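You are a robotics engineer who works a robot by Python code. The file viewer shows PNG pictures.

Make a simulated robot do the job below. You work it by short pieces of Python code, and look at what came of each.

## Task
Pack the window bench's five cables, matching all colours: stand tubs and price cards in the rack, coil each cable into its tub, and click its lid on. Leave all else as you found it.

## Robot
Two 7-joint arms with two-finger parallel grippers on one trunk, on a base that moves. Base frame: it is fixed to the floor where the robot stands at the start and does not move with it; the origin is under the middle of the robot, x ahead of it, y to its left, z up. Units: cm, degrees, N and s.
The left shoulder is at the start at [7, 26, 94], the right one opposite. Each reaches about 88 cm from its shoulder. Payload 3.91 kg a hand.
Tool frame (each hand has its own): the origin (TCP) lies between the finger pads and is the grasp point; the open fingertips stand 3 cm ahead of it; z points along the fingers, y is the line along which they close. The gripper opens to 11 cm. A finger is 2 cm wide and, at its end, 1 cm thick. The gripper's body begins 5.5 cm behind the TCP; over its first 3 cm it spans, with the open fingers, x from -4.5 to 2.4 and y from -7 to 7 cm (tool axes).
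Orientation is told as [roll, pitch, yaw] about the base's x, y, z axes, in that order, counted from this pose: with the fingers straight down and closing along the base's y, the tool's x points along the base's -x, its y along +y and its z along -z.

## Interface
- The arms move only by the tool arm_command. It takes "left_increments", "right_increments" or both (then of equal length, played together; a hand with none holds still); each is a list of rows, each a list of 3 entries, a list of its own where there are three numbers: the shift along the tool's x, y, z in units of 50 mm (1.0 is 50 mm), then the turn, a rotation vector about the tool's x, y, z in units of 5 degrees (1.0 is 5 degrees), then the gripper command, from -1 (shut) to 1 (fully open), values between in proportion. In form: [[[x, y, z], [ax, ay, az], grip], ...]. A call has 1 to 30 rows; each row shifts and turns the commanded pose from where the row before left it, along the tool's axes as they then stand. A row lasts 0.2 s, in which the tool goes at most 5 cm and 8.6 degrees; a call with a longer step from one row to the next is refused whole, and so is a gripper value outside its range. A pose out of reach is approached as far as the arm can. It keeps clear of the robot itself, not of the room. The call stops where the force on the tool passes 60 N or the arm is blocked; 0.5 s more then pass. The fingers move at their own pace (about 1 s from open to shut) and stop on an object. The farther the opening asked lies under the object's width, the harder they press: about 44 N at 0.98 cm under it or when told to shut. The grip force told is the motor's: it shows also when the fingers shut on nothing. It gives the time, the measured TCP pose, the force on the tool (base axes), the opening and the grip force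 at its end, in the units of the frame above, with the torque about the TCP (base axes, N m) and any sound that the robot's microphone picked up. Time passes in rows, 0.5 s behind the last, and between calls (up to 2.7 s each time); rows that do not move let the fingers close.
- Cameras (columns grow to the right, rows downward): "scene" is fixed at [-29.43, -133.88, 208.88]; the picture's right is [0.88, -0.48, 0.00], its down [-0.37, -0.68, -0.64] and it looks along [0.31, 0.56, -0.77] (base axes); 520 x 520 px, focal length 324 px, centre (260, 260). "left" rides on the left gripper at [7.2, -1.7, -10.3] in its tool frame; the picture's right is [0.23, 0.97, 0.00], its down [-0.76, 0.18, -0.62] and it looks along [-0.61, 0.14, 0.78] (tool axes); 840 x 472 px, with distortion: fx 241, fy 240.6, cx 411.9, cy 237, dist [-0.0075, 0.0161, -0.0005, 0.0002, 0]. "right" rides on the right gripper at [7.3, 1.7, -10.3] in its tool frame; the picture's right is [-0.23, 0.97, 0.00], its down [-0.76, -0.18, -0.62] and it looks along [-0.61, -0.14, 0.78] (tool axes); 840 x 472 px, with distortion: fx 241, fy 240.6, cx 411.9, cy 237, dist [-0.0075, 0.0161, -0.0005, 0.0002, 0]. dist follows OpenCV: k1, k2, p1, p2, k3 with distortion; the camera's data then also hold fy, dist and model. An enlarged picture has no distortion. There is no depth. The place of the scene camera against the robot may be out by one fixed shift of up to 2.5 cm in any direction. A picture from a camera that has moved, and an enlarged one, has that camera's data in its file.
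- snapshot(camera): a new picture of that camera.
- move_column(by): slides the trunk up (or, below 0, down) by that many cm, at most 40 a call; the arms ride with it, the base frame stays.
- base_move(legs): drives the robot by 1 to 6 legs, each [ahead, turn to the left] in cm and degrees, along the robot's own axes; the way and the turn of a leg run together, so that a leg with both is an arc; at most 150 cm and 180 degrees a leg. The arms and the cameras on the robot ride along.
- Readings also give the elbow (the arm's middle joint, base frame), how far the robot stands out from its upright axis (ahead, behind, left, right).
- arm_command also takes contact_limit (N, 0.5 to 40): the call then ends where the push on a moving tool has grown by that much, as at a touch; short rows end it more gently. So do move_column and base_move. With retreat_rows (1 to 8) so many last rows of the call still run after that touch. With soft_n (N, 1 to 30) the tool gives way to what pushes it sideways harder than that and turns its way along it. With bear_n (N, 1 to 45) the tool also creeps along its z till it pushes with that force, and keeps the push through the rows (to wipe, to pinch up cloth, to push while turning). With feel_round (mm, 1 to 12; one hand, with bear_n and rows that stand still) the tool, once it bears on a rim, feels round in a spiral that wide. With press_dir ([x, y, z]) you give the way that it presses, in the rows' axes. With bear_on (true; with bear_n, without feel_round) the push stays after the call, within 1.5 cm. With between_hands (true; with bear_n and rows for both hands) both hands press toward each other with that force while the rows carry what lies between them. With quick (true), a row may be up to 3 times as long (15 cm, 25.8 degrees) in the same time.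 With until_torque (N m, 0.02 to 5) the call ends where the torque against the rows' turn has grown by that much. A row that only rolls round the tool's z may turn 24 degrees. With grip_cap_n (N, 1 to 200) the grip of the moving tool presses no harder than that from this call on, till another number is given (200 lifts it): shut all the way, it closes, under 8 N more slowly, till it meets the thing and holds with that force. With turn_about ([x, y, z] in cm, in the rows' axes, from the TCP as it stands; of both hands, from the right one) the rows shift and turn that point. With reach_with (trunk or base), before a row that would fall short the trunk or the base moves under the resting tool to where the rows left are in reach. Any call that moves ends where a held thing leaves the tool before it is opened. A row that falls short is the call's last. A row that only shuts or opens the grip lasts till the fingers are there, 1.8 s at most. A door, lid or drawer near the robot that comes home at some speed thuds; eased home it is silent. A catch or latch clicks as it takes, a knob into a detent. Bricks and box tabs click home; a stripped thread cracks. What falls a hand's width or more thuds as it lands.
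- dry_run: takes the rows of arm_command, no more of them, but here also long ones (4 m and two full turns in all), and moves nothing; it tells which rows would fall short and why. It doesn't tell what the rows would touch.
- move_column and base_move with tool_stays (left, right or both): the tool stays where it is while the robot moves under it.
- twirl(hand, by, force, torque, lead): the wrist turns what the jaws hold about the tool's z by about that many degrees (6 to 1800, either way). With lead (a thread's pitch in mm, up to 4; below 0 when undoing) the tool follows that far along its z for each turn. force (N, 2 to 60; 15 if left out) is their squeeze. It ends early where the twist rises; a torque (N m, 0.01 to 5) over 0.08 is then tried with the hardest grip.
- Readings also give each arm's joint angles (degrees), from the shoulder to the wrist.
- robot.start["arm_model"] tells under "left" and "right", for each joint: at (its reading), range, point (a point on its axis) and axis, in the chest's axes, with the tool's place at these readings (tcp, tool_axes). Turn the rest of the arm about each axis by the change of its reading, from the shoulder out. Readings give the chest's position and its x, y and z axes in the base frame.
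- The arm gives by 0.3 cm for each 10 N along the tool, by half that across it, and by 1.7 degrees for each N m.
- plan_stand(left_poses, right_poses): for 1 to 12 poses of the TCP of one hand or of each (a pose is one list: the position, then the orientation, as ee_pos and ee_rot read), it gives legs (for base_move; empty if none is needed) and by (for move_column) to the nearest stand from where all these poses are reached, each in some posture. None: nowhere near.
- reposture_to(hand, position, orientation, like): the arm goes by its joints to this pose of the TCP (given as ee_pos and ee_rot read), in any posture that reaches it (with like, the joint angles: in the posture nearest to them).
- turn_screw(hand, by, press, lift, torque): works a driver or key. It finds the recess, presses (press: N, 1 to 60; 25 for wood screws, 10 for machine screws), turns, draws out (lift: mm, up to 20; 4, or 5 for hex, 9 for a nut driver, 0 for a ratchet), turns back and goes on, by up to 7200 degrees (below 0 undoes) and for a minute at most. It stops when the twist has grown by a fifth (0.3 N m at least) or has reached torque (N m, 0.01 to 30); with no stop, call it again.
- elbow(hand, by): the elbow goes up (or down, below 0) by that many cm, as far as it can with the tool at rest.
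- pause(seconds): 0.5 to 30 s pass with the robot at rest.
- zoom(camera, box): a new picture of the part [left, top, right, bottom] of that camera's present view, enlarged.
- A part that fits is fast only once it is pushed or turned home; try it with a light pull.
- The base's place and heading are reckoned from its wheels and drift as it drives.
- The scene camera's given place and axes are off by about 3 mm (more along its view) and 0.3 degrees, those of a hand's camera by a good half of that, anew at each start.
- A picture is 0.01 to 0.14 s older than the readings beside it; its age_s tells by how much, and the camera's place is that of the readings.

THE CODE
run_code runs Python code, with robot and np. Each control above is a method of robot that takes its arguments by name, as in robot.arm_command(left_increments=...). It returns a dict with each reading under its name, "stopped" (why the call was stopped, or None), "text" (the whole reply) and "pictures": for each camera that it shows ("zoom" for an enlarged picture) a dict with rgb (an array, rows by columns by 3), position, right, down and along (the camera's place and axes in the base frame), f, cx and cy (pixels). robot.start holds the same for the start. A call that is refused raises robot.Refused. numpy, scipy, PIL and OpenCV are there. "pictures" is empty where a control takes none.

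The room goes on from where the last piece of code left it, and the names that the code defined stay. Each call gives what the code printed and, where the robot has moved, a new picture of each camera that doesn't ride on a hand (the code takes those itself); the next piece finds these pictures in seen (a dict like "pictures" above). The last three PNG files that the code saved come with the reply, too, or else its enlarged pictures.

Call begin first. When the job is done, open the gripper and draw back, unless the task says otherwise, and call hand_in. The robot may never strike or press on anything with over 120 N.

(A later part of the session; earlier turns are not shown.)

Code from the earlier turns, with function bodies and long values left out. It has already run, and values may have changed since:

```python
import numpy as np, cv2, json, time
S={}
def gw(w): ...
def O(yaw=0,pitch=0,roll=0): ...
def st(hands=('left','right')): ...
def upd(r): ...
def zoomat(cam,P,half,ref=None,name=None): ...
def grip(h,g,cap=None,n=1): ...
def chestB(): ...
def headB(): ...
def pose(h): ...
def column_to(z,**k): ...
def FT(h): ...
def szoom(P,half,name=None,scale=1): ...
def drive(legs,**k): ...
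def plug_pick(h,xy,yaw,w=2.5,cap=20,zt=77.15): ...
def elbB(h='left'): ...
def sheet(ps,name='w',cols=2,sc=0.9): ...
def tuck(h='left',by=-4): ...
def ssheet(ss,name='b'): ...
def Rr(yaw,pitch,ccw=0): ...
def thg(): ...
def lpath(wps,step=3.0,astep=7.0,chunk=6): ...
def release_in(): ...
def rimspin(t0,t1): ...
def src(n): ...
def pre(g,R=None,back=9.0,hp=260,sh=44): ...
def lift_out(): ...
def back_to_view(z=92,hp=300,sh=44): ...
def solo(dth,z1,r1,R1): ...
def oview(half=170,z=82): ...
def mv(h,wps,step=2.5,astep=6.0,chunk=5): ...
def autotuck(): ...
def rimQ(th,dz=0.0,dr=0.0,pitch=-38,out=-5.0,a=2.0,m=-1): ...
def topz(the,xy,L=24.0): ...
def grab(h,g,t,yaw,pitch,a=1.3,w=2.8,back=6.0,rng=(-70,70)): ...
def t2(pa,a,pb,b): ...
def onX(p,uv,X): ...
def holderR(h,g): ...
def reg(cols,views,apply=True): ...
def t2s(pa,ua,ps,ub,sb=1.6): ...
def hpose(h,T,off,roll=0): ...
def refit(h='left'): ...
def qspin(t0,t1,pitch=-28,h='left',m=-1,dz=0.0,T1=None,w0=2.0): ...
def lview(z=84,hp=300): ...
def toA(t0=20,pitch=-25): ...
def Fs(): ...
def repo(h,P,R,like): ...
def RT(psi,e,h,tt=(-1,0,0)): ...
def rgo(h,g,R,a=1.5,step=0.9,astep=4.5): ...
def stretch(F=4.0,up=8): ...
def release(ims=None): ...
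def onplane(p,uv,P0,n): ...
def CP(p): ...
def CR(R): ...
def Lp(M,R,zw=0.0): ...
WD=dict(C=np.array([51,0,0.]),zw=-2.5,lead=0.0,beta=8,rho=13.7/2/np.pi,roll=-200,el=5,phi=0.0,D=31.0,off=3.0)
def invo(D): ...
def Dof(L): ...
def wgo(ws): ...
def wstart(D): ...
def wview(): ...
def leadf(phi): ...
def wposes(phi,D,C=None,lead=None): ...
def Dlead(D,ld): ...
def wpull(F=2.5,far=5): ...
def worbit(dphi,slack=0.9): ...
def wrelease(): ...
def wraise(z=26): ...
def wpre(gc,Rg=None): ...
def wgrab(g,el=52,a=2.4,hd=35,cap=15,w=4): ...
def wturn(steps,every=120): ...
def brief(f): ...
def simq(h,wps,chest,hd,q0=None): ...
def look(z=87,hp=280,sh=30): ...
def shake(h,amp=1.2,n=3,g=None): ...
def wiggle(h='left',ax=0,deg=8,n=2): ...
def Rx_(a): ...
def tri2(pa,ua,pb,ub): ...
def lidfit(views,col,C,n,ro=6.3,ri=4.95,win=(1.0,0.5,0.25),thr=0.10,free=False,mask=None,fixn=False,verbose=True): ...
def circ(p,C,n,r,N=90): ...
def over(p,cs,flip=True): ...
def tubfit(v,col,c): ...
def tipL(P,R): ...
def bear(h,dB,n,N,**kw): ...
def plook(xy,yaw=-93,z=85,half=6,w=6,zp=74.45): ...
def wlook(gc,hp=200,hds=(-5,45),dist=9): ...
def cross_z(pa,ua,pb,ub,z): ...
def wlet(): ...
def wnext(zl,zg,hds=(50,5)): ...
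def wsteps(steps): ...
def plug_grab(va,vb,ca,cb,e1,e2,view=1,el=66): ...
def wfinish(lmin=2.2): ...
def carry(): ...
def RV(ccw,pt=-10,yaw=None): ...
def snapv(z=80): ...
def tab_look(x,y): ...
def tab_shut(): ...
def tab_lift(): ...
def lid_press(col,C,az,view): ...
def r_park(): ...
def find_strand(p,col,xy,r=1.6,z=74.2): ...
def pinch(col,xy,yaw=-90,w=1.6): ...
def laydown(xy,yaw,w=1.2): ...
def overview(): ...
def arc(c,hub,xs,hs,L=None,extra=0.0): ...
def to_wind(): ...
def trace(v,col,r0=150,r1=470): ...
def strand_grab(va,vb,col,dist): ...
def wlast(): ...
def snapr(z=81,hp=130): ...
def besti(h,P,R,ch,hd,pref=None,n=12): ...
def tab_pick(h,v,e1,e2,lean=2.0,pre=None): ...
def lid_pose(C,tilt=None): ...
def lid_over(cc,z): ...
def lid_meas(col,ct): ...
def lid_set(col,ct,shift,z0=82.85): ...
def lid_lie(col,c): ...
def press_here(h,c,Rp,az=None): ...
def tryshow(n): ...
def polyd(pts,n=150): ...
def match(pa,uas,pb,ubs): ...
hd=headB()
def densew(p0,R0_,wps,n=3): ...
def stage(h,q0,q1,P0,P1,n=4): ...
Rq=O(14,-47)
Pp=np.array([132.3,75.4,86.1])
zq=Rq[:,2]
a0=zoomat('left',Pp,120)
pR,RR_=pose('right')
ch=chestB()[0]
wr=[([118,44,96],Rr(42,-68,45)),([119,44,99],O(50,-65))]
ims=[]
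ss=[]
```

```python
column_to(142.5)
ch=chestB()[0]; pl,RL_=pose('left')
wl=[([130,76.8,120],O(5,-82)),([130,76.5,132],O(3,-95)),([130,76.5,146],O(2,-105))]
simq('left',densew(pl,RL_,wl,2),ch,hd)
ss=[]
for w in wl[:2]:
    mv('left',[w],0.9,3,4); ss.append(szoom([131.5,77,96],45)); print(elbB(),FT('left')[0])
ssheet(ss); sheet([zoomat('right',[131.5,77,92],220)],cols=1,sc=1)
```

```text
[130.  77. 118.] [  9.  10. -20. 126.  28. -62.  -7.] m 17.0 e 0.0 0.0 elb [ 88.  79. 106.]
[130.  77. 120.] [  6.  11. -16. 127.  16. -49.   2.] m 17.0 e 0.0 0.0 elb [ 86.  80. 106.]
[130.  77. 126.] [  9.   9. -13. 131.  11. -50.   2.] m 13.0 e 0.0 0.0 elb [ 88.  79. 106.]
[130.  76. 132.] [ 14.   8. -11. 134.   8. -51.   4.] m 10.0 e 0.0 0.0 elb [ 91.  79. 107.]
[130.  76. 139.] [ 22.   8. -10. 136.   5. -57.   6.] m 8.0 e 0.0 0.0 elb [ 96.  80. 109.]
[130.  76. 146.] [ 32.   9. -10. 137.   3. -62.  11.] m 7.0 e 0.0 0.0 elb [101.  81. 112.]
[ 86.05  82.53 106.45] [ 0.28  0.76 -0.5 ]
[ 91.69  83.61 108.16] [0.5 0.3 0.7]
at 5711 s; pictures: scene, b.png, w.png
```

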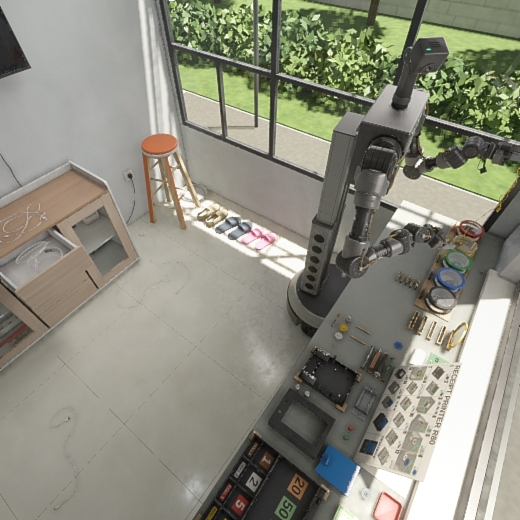

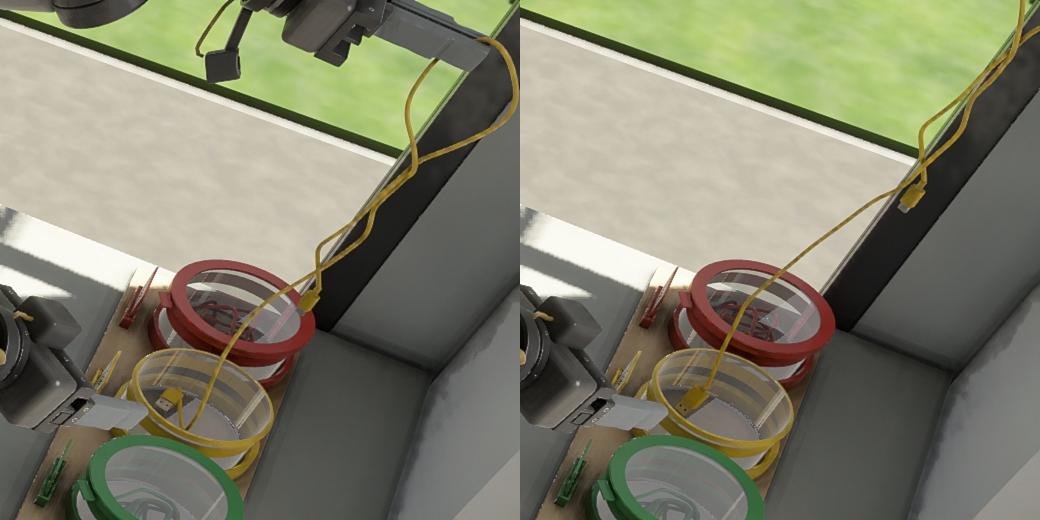

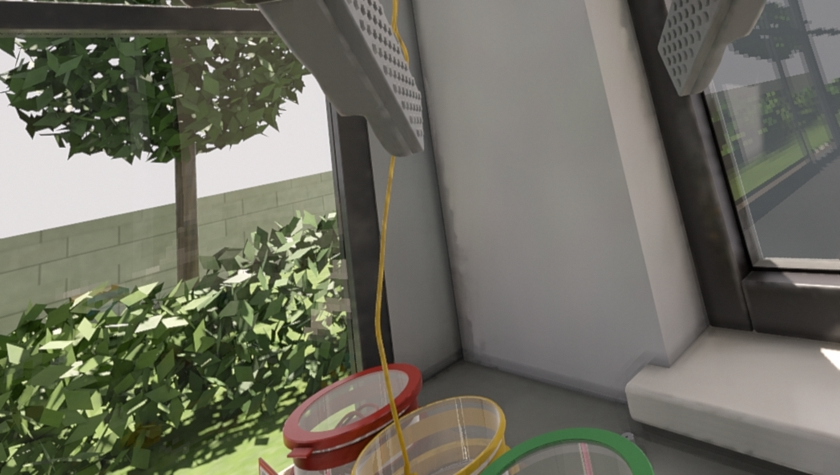

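```python
mv('left',[([130,76.5,146],O(2,-105))],0.9,3,4)
upd(robot.pause(seconds=1))
s1=szoom([131.5,77,100],55)
mv('right',[(CP([48,-20,-32]),CR(O(40,-52)),gw(8))],2.5,7,8)
drive([[-24,-7]])
upd(robot.pause(seconds=2))
pl,RL_=pose('left')
ssheet([s1,szoom(pl-[0,0,15],35),szoom(pl-[0,0,45],35)]); st()
```

```text
base B [52.64 44.17] heading 0.6 stopped None stands out [59.8, 28.4, 42.7, 63.0]
left B [109.15  68.16 146.17] rpy [-179.6  -75.1  174.7] F [-0.2 -0.1 -0.7] T [ 0.02  0.02 -0.01] w 0.26 gf 17.2 q [ 34  16 -19 137  16 -62   8] elb [ 82.  80. 114.]
right B [100.7   24.88 110.35] rpy [ -0.2 -52.1  40.7] F [-0.  -0.4  0.4] T [0.02 0.04 0.02] w 8.04 gf 0.0 q [ 29  54 -47 128 -38 -38  76] elb [ 75. -11. 122.]
t 5724.0 chest [ 52.5   44.5  142.59] stopped None {}
at 5725 s; pictures: scene, b.png
```

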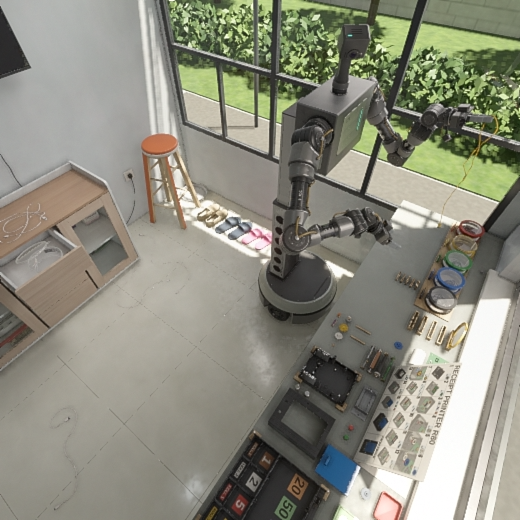

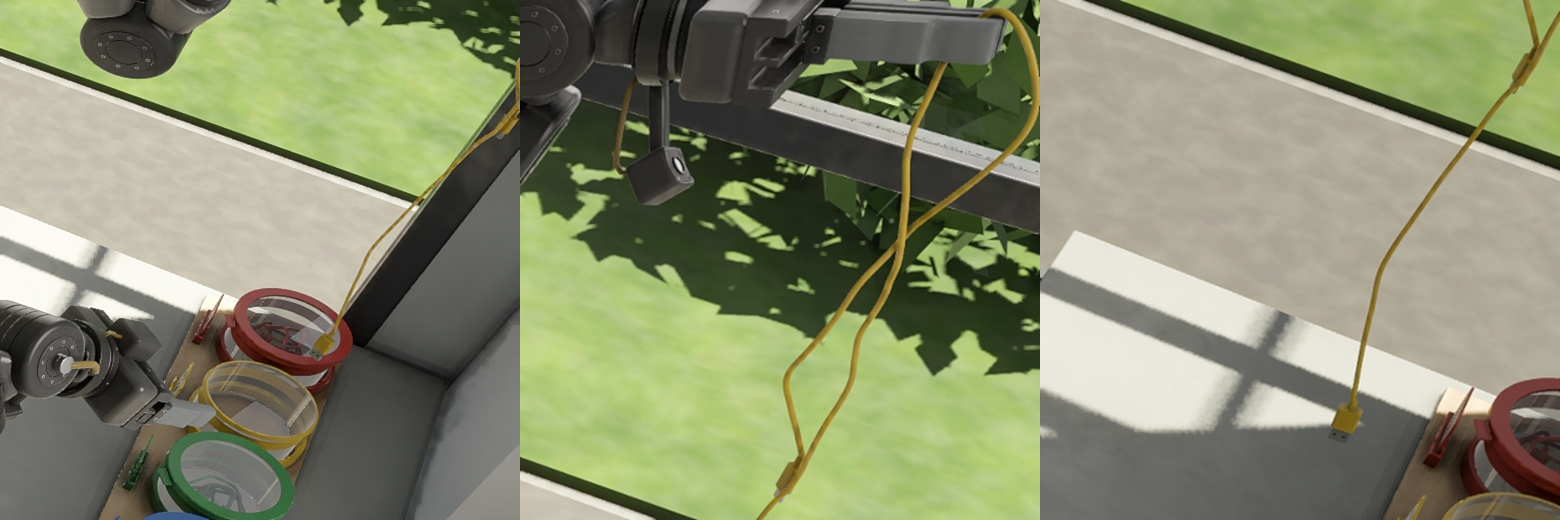

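```python
ch=chestB()[0]; hd=headB(); pl,RL_=pose('left')
a=zoomat('right',[111,68,90],120); s=szoom([111,68,90],25)
wl=[([103,55,143],O(-15,-100)),([100,45,138],O(-28,-97)),([100,45,129],O(-28,-92)),([102,58,116],O(-15,-85)),([105,70,102],O(-5,-72)),([108,80,88],O(0,-55)),([110,84,79],O(0,-42))]
simq('left',densew(pl,RL_,wl,1),ch,hd)
sheet([a],cols=1,sc=1); ssheet([s])
```

```text
[103.  55. 143.] [ 31.  -7. -41. 144.  62. -62. -48.] m 0.0 e 0.6 1.8 elb [ 81.  64. 112.]
[100.  45. 138.] [ 25.  -7. -54. 141.  55. -59. -36.] m 0.0 e 0.0 0.0 elb [ 77.  64. 110.]
[100.  45. 129.] [ 14.   2. -52. 135.  36. -50. -16.] m 9.0 e 0.0 0.0 elb [ 70.  70. 106.]
[102.  58. 116.] [ -1.  17. -38. 129.  27. -36.  -1.] m 15.0 e 0.0 0.0 elb [ 61.  80. 106.]
[105.  70. 102.] [ -6.  21. -23. 111.  15. -30.  15.] m 28.0 e 0.0 0.0 elb [ 58.  83. 107.]
[108.  80.  88.] [  1.  22. -13.  83.  -2. -26.  26.] m 29.0 e 0.0 0.0 elb [ 63.  84. 107.]
[110.  84.  79.] [ 14.  20. -13.  55. -12. -22.  25.] m 27.0 e 0.0 0.0 elb [ 70.  83. 109.]
at 5727 s; pictures: w.png, b.png
```

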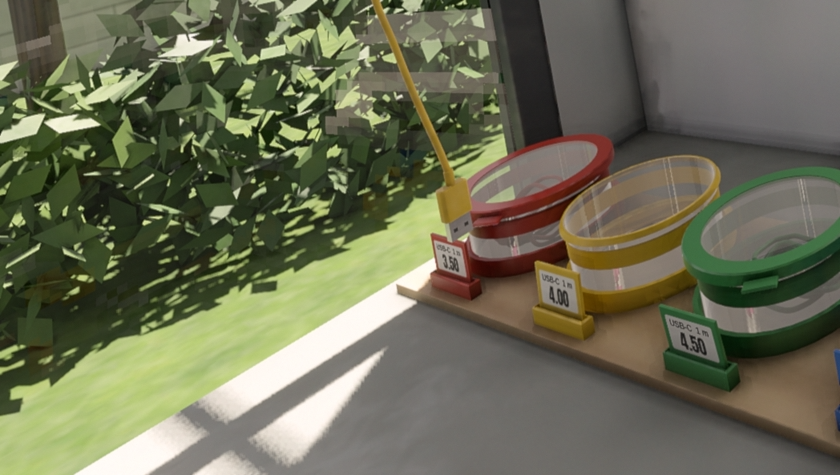

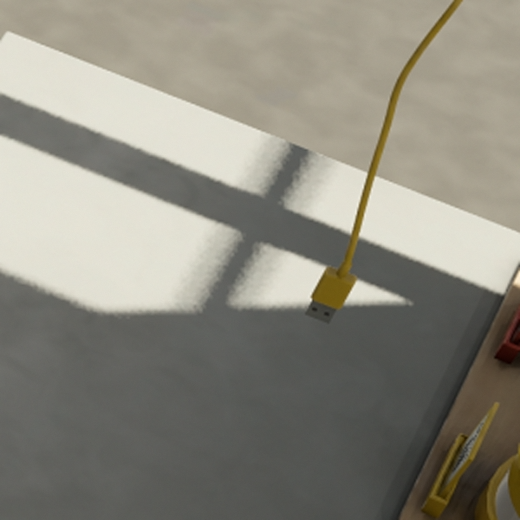

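```python
tp=t2s(a,(460,238),s,(318,321),sb=1.0); print(tp-pl)
off=tp-pl
zt=74.0-off[2]
wl=[([107,57,143],O(-8,-102)),([105,47,zt+4],O(-12,-97))]
simq('left',densew(pl,RL_,wl,1),ch,hd)
mv('left',wl,0.9,3,6); upd(robot.pause(seconds=3))
ims=[zoomat('right',[106,47,76],150)]
mv('left',[([105,48.5,zt],O(-12,-95)),([105,54,zt-4],O(-10,-92))],0.5,3,6)
ims.append(zoomat('right',[106,48,76],150))
sheet(ims,sc=1); ssheet([szoom([106,50,80],25)]); st()
```

```text
[113.95  69.34  87.91] gap 0.79
[  4.8    1.18 -58.26]
[107.  57. 143.] [ 32.  -7. -37. 138.  61. -56. -46.] m 0.0 e 0.0 0.0 elb [ 81.  64. 112.]
[105.  47. 136.] [ 32.  -7. -60. 131.  77. -45. -45.] m 0.0 e 0.0 0.0 elb [ 80.  64. 112.]
left B [104.99  53.97 128.3 ] rpy [-179.9  -87.9  169.8] F [-0.1 -1.2  0.7] T [0.02 0.02 0.02] w 0.26 gf 16.6 q [ 22   8 -57 133  64 -44 -28] elb [ 76.  73. 108.]
right B [100.82  24.93 110.32] rpy [ -0.2 -52.1  40.7] F [ 1.1 -0.  -0.7] T [-0.01  0.   -0.03] w 8.04 gf 0.0 q [ 29  54 -47 128 -38 -38  76] elb [ 75. -11. 122.]
t 5746.6 chest [ 52.65  44.2  142.53] stopped None {}
at 5747 s; pictures: scene, w.png, b.png
```

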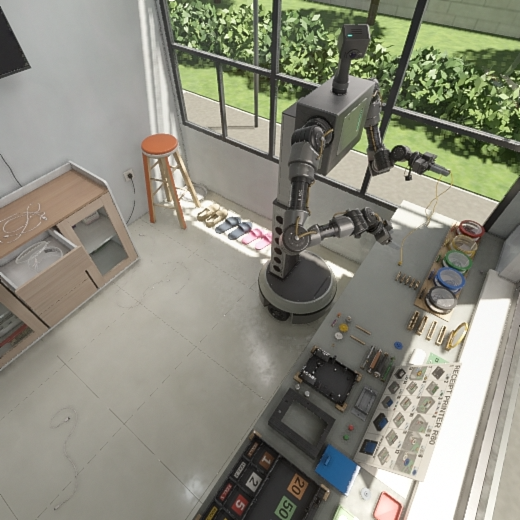

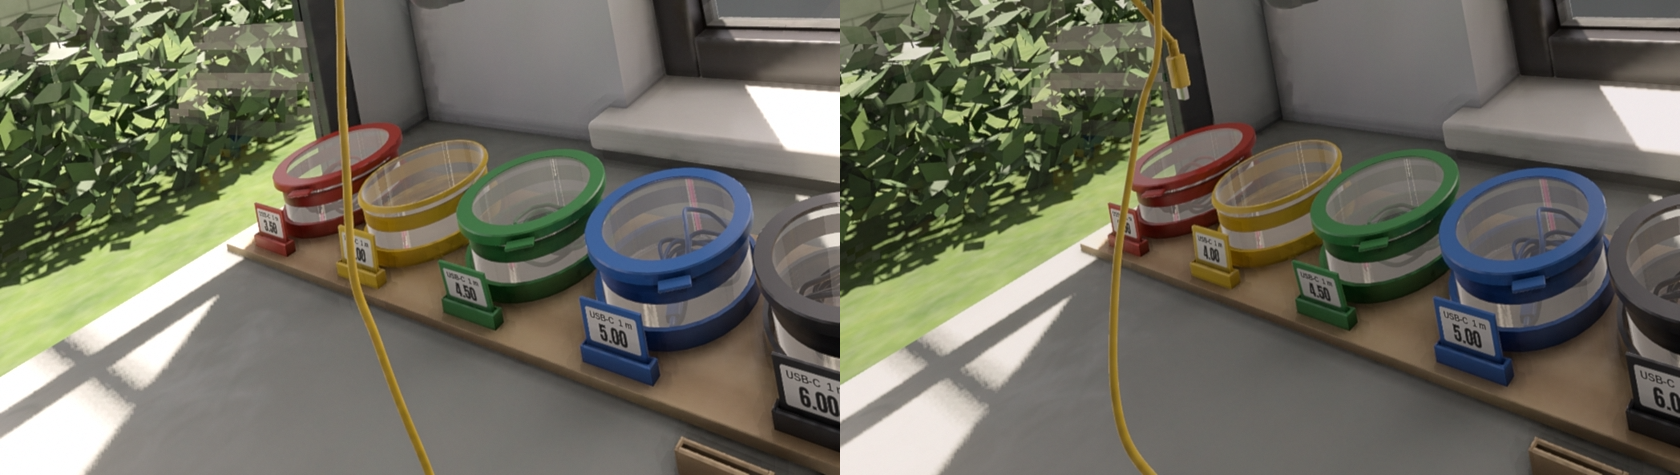

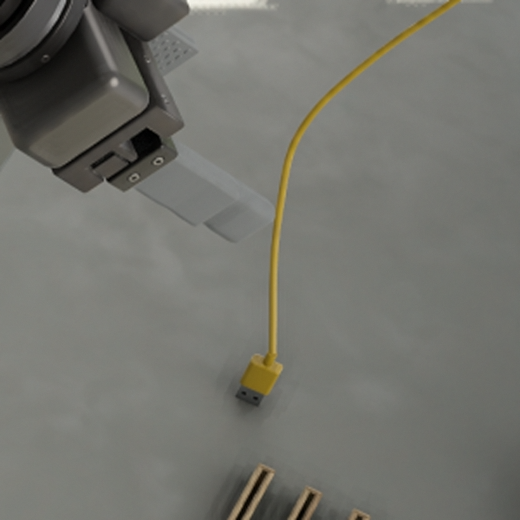

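```python
ss=[]
mv('left',[([104,63,118],O(-8,-85)),([104,72,106],O(-4,-76))],1.0,3,5)
ss.append(szoom([107,62,85],45)); print(elbB())
mv('left',[([105,80,92],O(0,-62))],1.0,3,5)
ss.append(szoom([107,66,80],45)); print(elbB())
mv('left',[([106,84,82],O(0,-48))],0.8,3,5)
ss.append(szoom([107,68,78],45))
ssheet(ss); st()
```

```text
[ 56.48  82.88 106.71]
[ 58.16  85.15 107.56]
left B [106.01  84.01  82.01] rpy [ -0.1 -48.    0.1] F [-0.3 -0.3  0.2] T [0.01 0.03 0.  ] w 0.26 gf 16.4 q [  2  16   2  72 -14 -24  16] elb [ 64.  80. 107.]
right B [100.84  24.98 110.32] rpy [ -0.2 -52.   40.6] F [ 0.2 -0.3  0.2] T [ 0.03 -0.01  0.02] w 8.04 gf 0.0 q [ 29  54 -47 128 -38 -38  76] elb [ 75. -11. 122.]
t 5772.3 chest [ 52.62  44.39 142.56] stopped None {}
at 5772 s; pictures: scene, b.png
```

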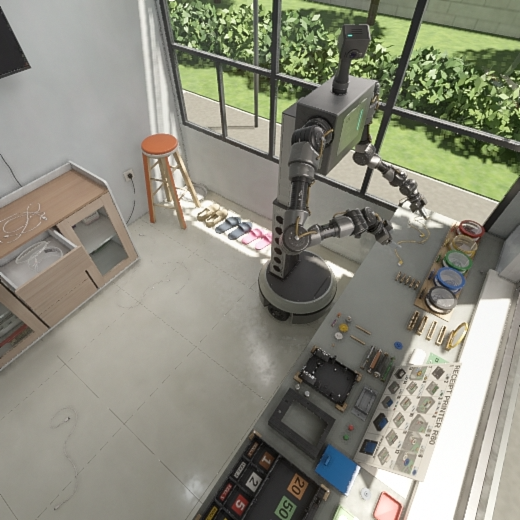

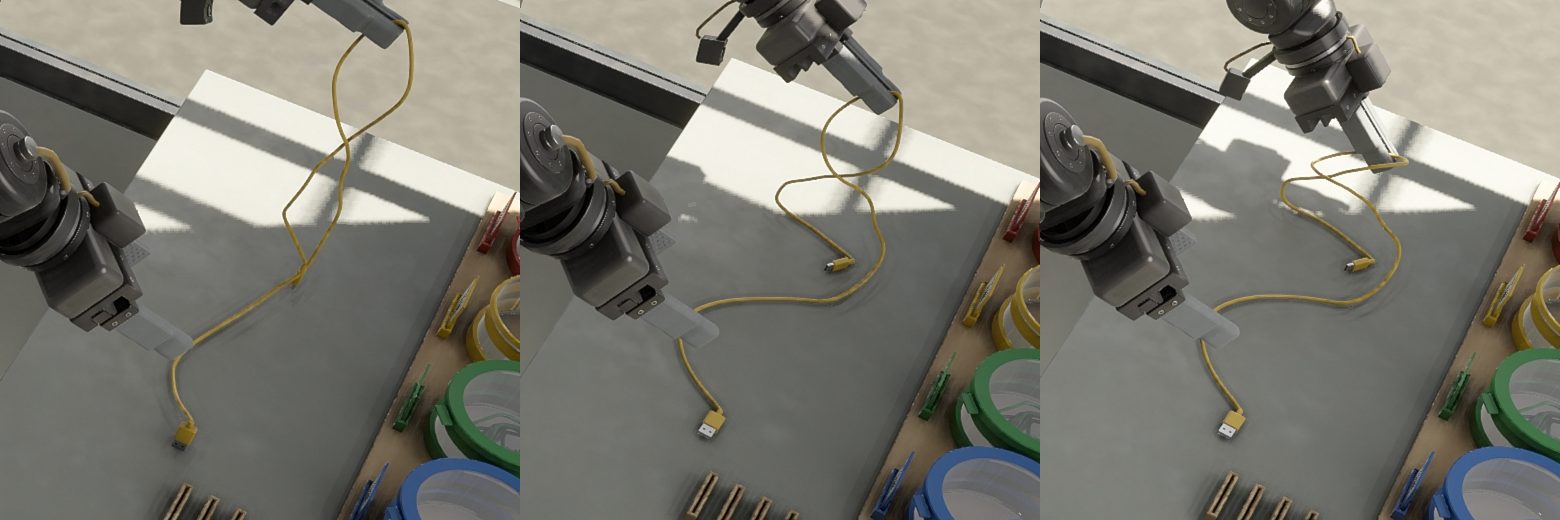

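```python
Rq=O(0,-45)
mv('left',[([106,85,78.5],Rq)],0.6,3,6)
grip('left',gw(2.5),n=2); upd(robot.pause(seconds=1))
pl,RL_=pose('left')
mv('left',[(pl-5*RL_[:,2],Rq),([102,82,92],Rq,gw(6))],1.0,3,6)
s1=szoom([107,68,76],42)
mv('left',[([104,66,100],O(-25,-38),gw(6))],2,4,5)
column_to(131)
st(); ssheet([s1,szoom([107,68,76],42)])
ch=chestB()[0]; pl,RL_=pose('left')
simq('left',densew(pl,RL_,[([107,55,89],O(-60,-18)),([109,48,85],O(-90))],2),ch,hd)
```

```text
left B [104.05  65.85  88.62] rpy [ -0.1 -38.  -24.6] F [ 0.4 -0.4 -0.7] T [ 0.    0.01 -0.02] w 5.96 gf 0.0 q [ 12  15  -3 108 -73 -61  60] elb [70. 80. 96.]
right B [100.63  24.92  98.9 ] rpy [ -0.2 -52.   40.8] F [-0.8 -0.6 -0.1] T [-0.01 -0.05 -0.02] w 8.04 gf 0.1 q [ 29  54 -47 128 -38 -38  76] elb [ 75. -11. 111.]
t 5786.3 chest [ 52.64  44.32 131.16] stopped None {}
[106.  60.  89.] [ 35.  26. -38.  99. -78. -47.  79.] m 6.0 e 0.0 0.0 elb [ 81.  85. 104.]
[107.  55.  89.] [ 55.  21. -63.  84. -79. -31.  77.] m 5.0 e 0.0 0.0 elb [ 90.  82. 112.]
[108.  52.  87.] [ 66.  11. -82.  70. -75. -21.  67.] m 9.0 e 0.0 0.0 elb [ 94.  75. 116.]
[109.  48.  85.] [  72.   -4. -100.   49.  -72.   -8.   53.] m 3.0 e 0.0 0.0 elb [ 95.  65. 119.]
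at 5786 s; pictures: scene, b.png
```

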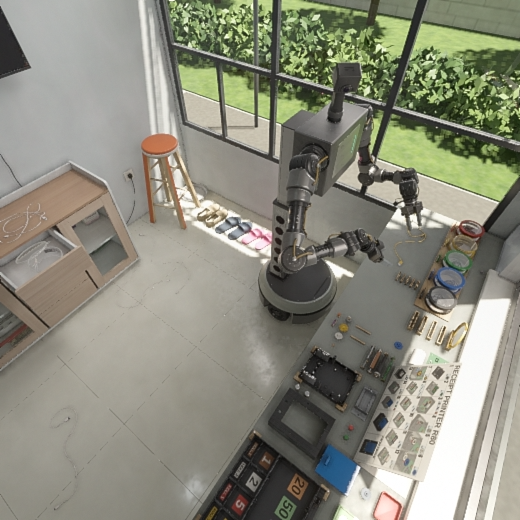

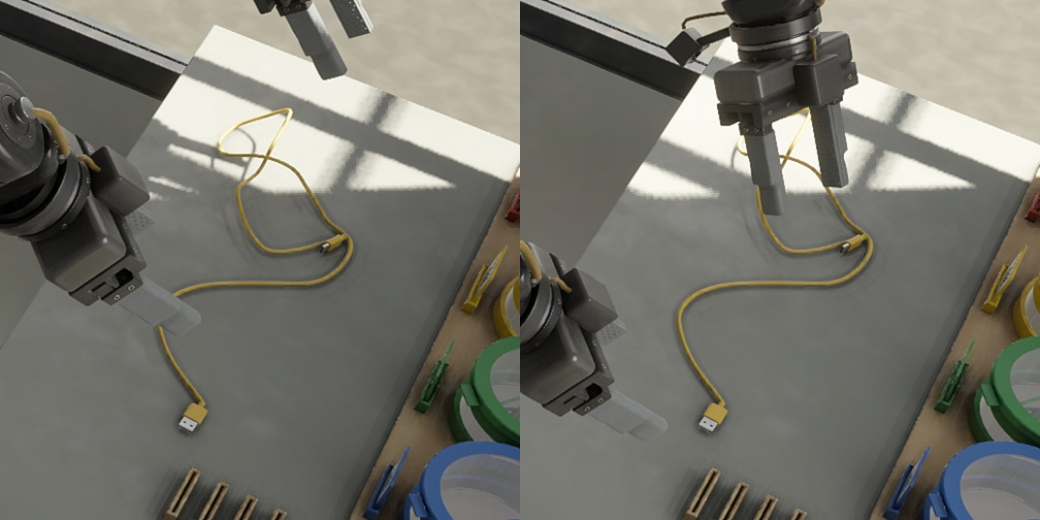

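```python
mv('left',[([107,55,89],O(-60,-18),gw(6))],2,4,4)
p=plook([108.5,48],-90,z=85,half=5,zp=74.6); st()
```

```text
left B [108.47  48.05  85.05] rpy [  0.    0.  -90.1] F [ 0.  -0.1  0.2] T [ 0.    0.01 -0.04] w 5.96 gf 0.0 q [ 69  -3 -90  49 -77 -17  49] elb [ 95.  65. 117.]
right B [100.67  25.    98.94] rpy [ -0.3 -52.1  40.6] F [-0.8 -0.3  1.1] T [-0.03  0.04  0.01] w 8.04 gf 0.1 q [ 30  54 -47 129 -38 -38  77] elb [ 75. -11. 111.]
t 5791.4 chest [ 52.6   44.39 131.09] stopped None {}
at 5791 s; pictures: scene, b.png
```

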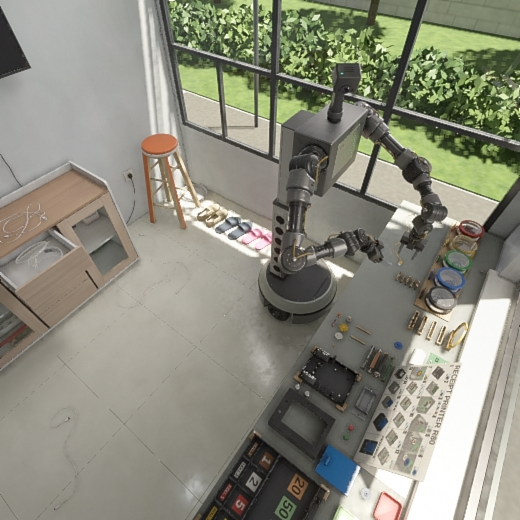

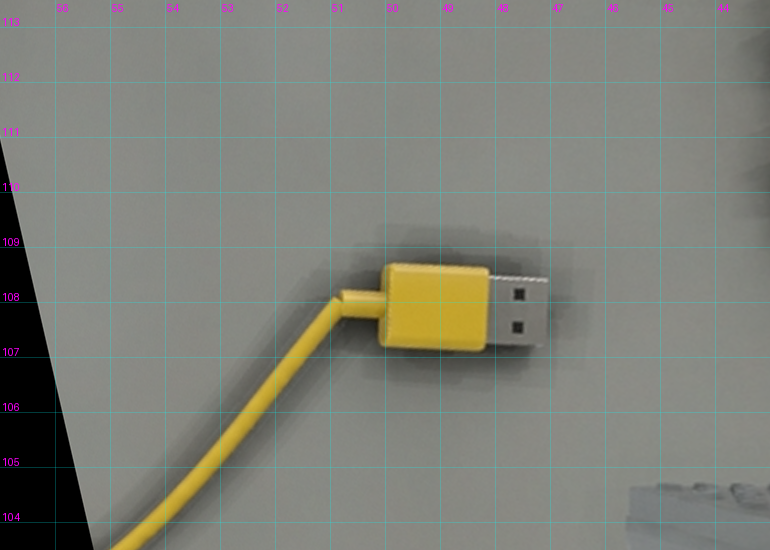

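```python
column_to(127.5,tool_stays='left')
plug_pick('left',[107.9,49.1],-93,w=2.6,cap=25)
a=zoomat('left',[107.9,49.1,75],90)
assert 1.3<S['left_gripper_width']<1.55
mv('left',[([108,49.5,81],O(-93)),([108,55,90],O(-68,-22))],1.5,5,8)
column_to(142.5)
tuck('left',-14)
st()
sheet([a],cols=1,sc=1); ssheet([szoom([105,68,85],55)])
```

```text
left B [107.92  49.07  77.11] rpy [ -0.1   0.  -93. ] F [ 0.1 -0.5  0.2] T [0.01 0.   0.  ] w 1.4 gf 24.8 q [  68   -4 -100   47  -68  -10   47] elb [ 95.  65. 112.]
t 5798.1 chest [ 52.66  44.37 127.38] stopped None {}
  tuck left [ 92.3  84.6 129.7] -> [ 90.6  82.6 124.6] [ 58  22 -59  86 -81 -25  70]
left B [108.05  55.1  104.77] rpy [  0.1 -22.1 -68. ] F [1.4 0.2 0.1] T [ 0.    0.01 -0.02] w 1.39 gf 24.4 q [ 58  22 -59  86 -81 -25  70] elb [ 91.  82. 125.]
right B [100.7   24.79 110.18] rpy [ -0.3 -52.1  40.6] F [0.6 0.3 0.3] T [ 0.02  0.01 -0.02] w 8.04 gf 0.0 q [ 29  54 -47 128 -39 -38  77] elb [ 75. -11. 122.]
t 5804.8 chest [ 52.69  44.32 142.29] stopped None {}
at 5805 s; pictures: scene, w.png, b.png
```

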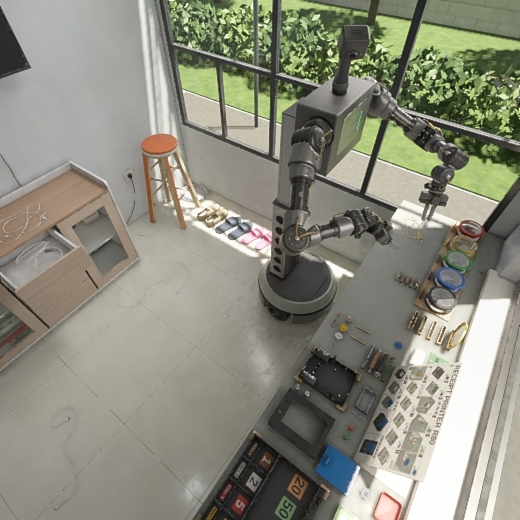

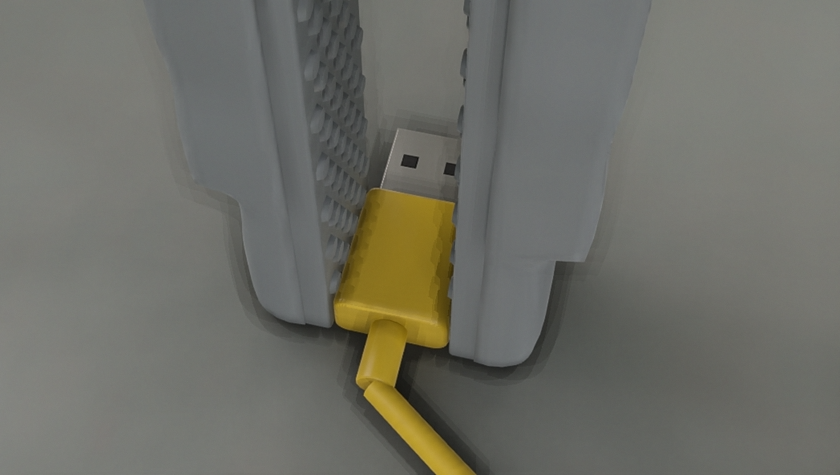

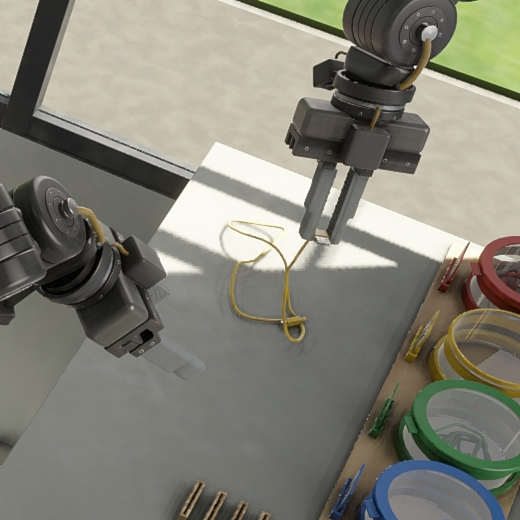

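```python
ss=[]
mv('left',[([110,61,110],O(-30,-55)),([112,67,120],O(-10,-72))],1.5,4,5)
ss.append(szoom([107,70,88],45))
mv('left',[([112,69,135],O(-3,-88))],1.2,4,5)
ss.append(szoom([107,70,92],50))
mv('left',[([112,67,155],O(-3,-88))],1.5,4,5)
ss.append(szoom([107,68,100],70))
ssheet(ss); st()
```

```text
Traceback (most recent call last):
  File "code639", line 7, in <module>
    mv('left',[([112,67,155],O(-3,-88))],1.5,4,5)
    ~~^^^^^^^^^^^^^^^^^^^^^^^^^^^^^^^^^^^^^^^^^^^
Short: left: left hand would fall short: row 4, 5 (row 4: the arm can't take that pose from this posture; short by 0.6 cm and 0.0 degrees; another posture of the arm reaches the last pose; with reach_with the robot looks for a place from which the rows are in reach)
at 5819 s; pictures: scene, 9033_zoom.png, 9040_zoom.png
```

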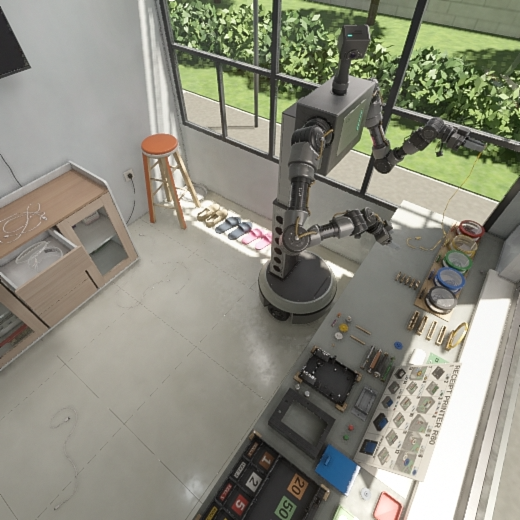

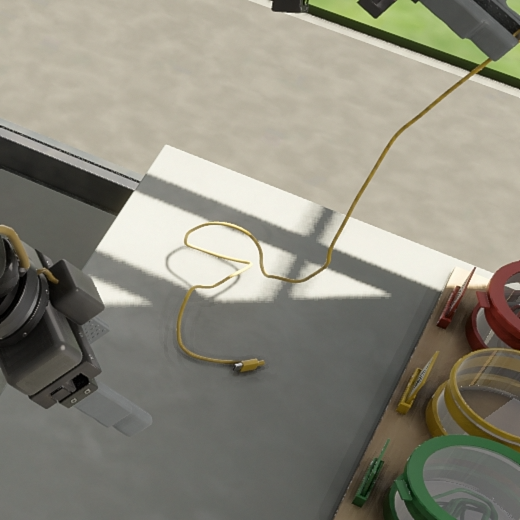

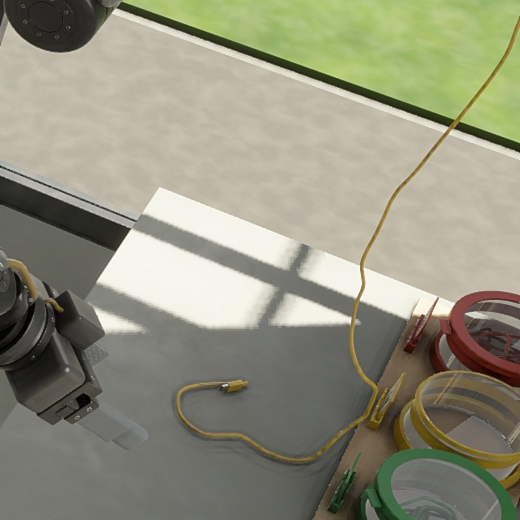

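```python
drive([[-3.5,0]])
ss=[]
mv('left',[([111,67,143],O(-3,-92)),([112,65,155],O(-3,-93))],1.5,4,5)
ss.append(szoom([110,68,90],50))
mv('left',[([112,58,166],O(-5,-100))],1.5,4,5)
ss.append(szoom([110,65,90],50))
mv('left',[([112,56,176],O(-5,-100)),([108,50,177],O(-25,-112))],1.5,5,6)
ss.append(szoom([108,55,100],80))
ssheet(ss); st()
```

```text
base B [49.   44.46] heading 0.5 stopped None stands out [62.9, 28.4, 37.9, 62.9]
left B [107.97  50.02 177.04] rpy [-179.9  -67.9  155. ] F [ 0.3 -0.3 -0.7] T [-0.04 -0.    0.02] w 1.39 gf 25.0 q [ 80 -24   4 104 -19 -72  12] elb [ 91.  55. 139.]
right B [ 97.21  24.99 110.1 ] rpy [ -0.4 -52.1  40.8] F [ 0.6 -0.5  0.4] T [0.01 0.04 0.02] w 8.04 gf 0.0 q [ 29  54 -47 128 -38 -38  77] elb [ 71. -11. 122.]
t 5835.1 chest [ 49.06  44.36 142.27] stopped None {}
at 5835 s; pictures: scene, b.png
```

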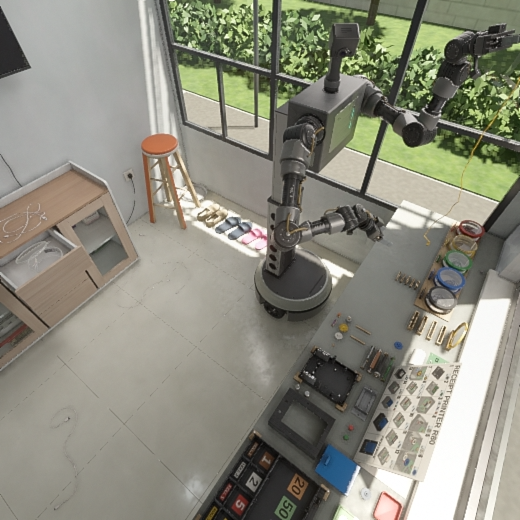

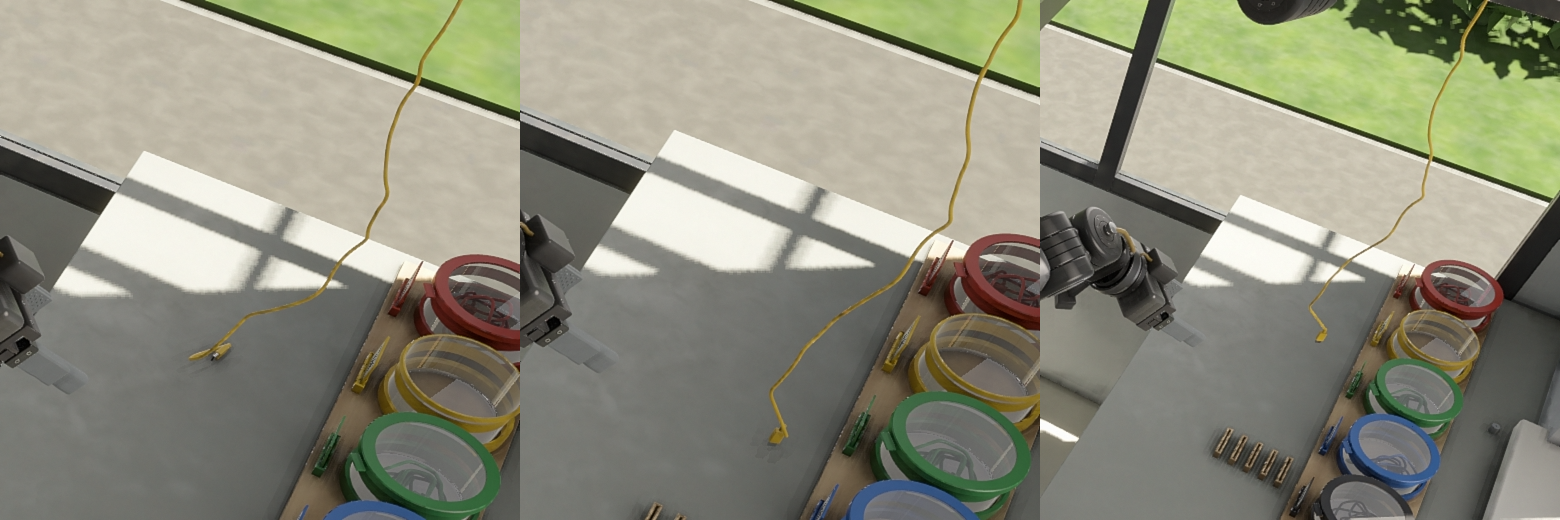

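```python
va,vb=to_wind(); st()
```

```text
base B [49.07 44.8 ] heading -14.7 stopped None stands out [62.6, 28.4, 33.4, 65.8]
  tuck right [ 52.2 -15.9 124.7] -> [ 54.5  -1.4 109.7] [ 12  26   8 130 -82 -29  70]
  tuck right [ 54.   17.4 104.6] -> [ 54.   17.4 104.6] [  2  -2   6 122 -50   8  27]
left B [ 99.2   33.28 169.46] rpy [-143.8   58.3  -43.6] F [ 0.7 -0.8  0. ] T [0.02 0.02 0.  ] w 1.4 gf 24.9 q [  76   12  -18  111  -45  -16 -110] elb [100.  65. 137.]
right B [ 91.8   33.35 132.62] rpy [-180.   -40.1  170.6] F [-0.8  0.3  0. ] T [ 0.    0.   -0.01] w 5.04 gf 0.1 q [  2  -8 -48 114  25  25 -26] elb [ 55.  23. 105.]
t 5870.6 chest [ 49.08  44.23 142.29] stopped None {}
at 5871 s; pictures: scene, a.png, w.png, b.png
```

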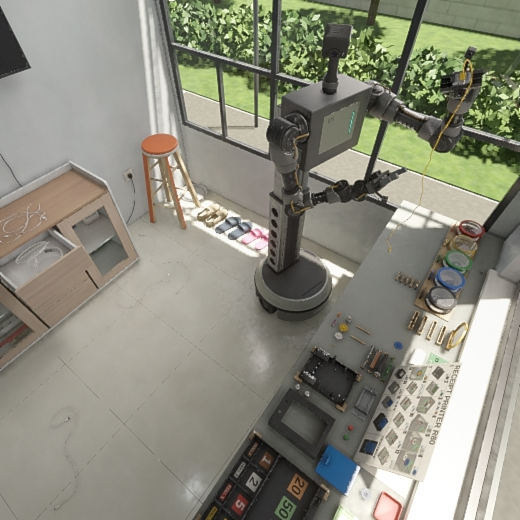

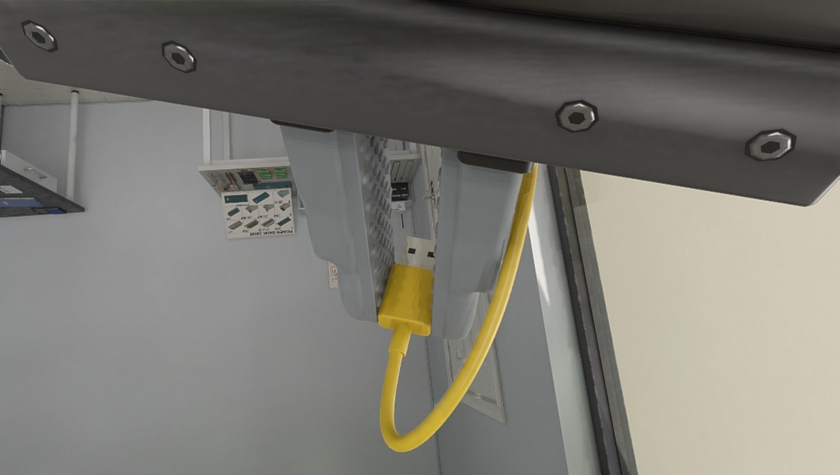

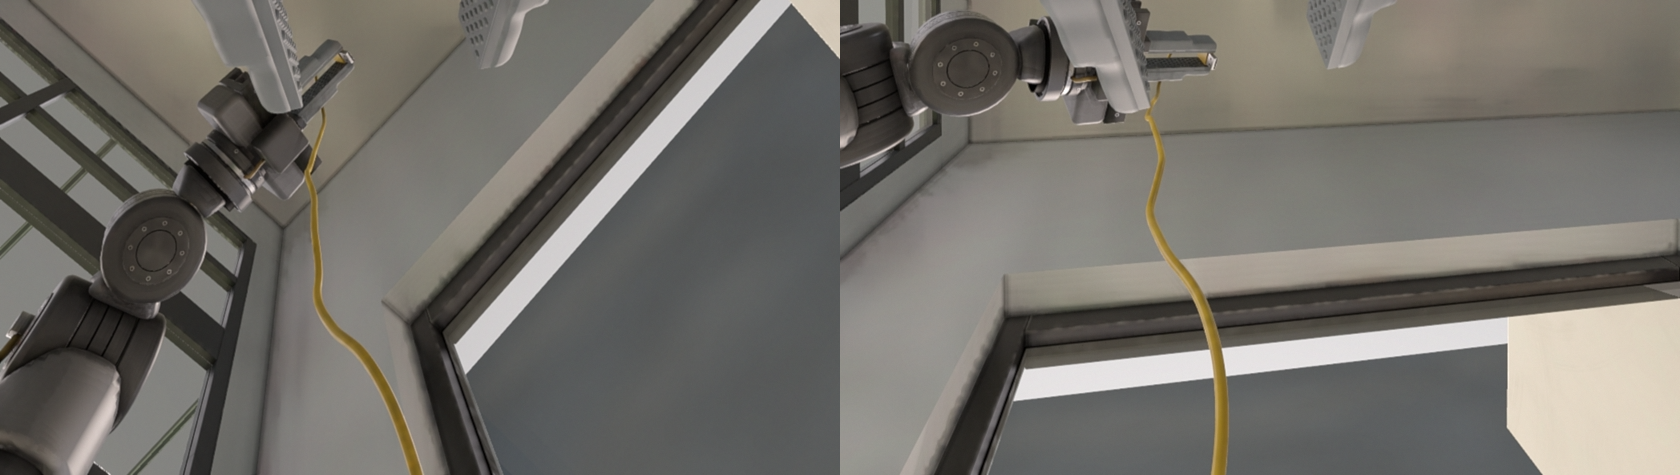

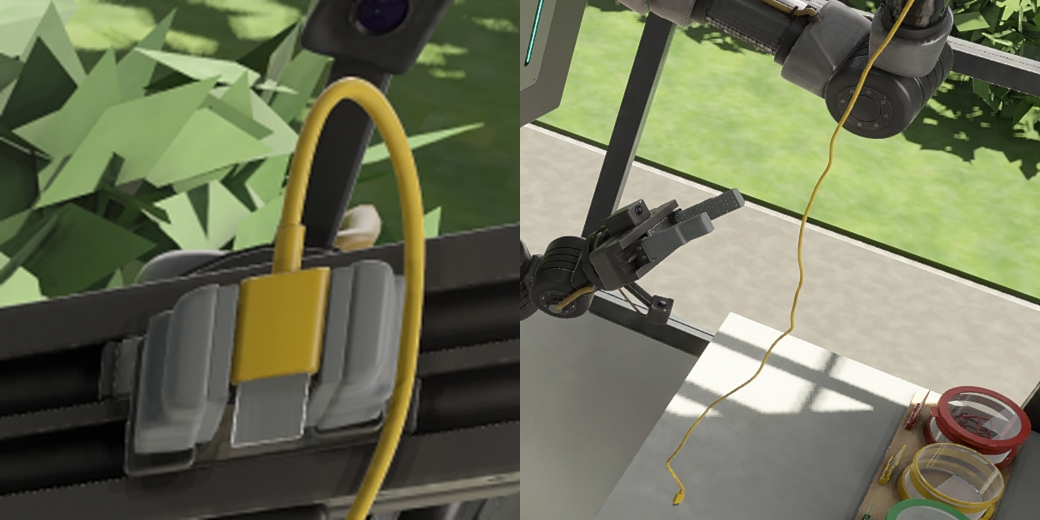

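```python
WD.update(phi=0,rho=15.3/2/np.pi,zw=-2.2,lead=-1.8,over=8.4)
ok=strand_grab(va,vb,'yellow',31); print(ok); assert ok
wstart(30); ok=wpull()
if not ok: wpull()
s,a=wview(); ssheet([s]); sheet([a,zoomat('right',pose('right')[0],260)])
```

```text
[array([100.66,  35.47, 139.53]), array([100.7 ,  35.21, 138.53]), array([100.8 ,  34.86, 137.53]), array([100.94,  34.39, 136.53])]
right B [ 99.67  34.73 135.98] rpy [-179.9  -35.  -174.4] F [ 0.  -0.1  0. ] T [-0.04  0.    0.  ] w 0.25 gf 22.1 q [ 18  -7 -45 103  23  24  -7] elb [ 65.  20. 108.]
t 5877.1 chest [ 49.06  44.36 142.35] stopped None {}
dist 31.1
True
phi    0  D 30.00 -> 32.71  len 28.97  F 0.5  0.25 1.39
at 5889 s; pictures: scene, b.png, w.png
```

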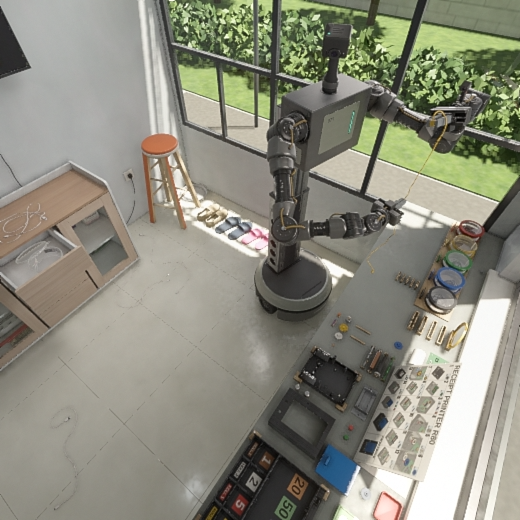

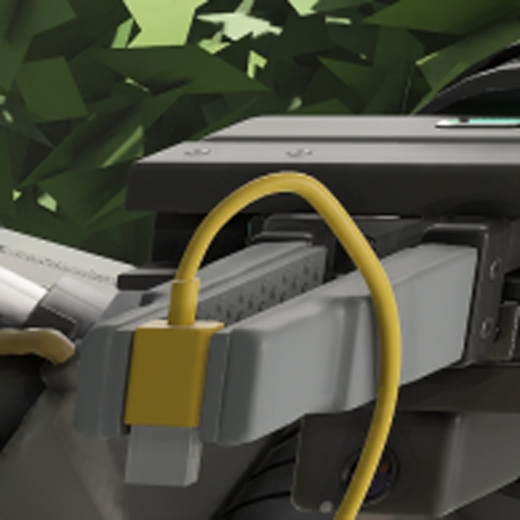

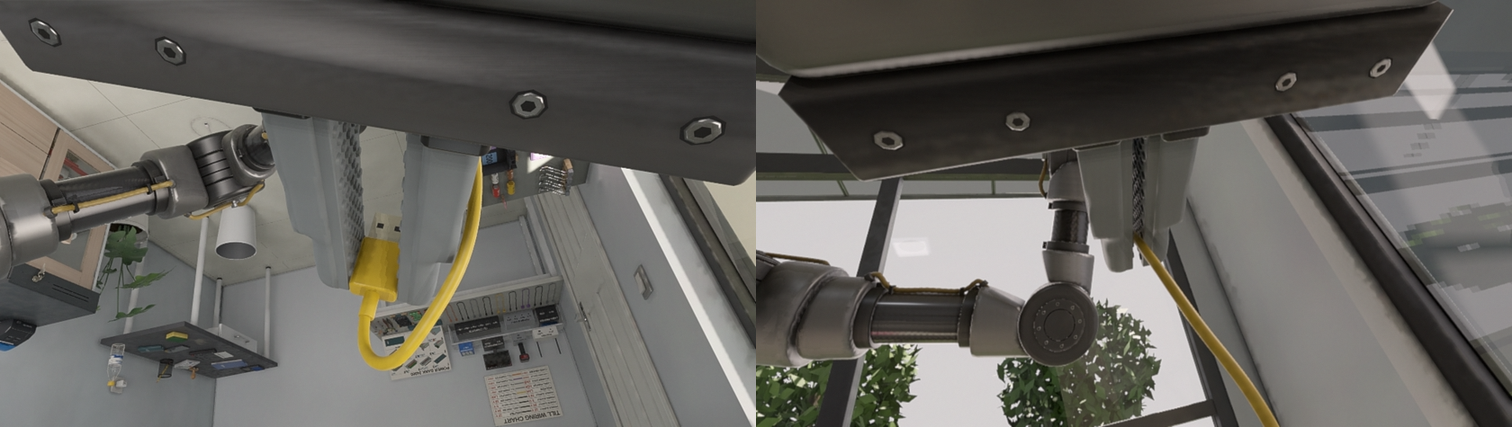

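```python
wpull(3.5); wpull(3.0)
s,a=wview()
wturn([60]*6)
```

```text
phi    0  D 32.71 -> 33.40  len 29.66  F 0.9  0.25 1.39
phi    0  D 33.40 -> 33.80  len 30.07  F 1.2  0.25 1.39
phi   60  D 30.34 -> 30.64  len 26.91  F 2.4  0.24 1.39
phi  120  D 27.18 -> 27.35  len 23.64  F 2.1  0.24 1.39
phi  180  D 23.89 -> 24.51  len 20.81  F 1.1  0.24 1.39
phi  240  D 21.04 -> 22.66  len 18.97  F 1.8  0.24 1.39
phi  300  D 19.19 -> 20.73  len 17.05  F 2.3  0.24 1.39
phi  360  D 17.25 -> 18.68  len 15.01  F 0.4  0.24 1.39
at 5918 s; pictures: scene, b.png, w.png, c.png
```

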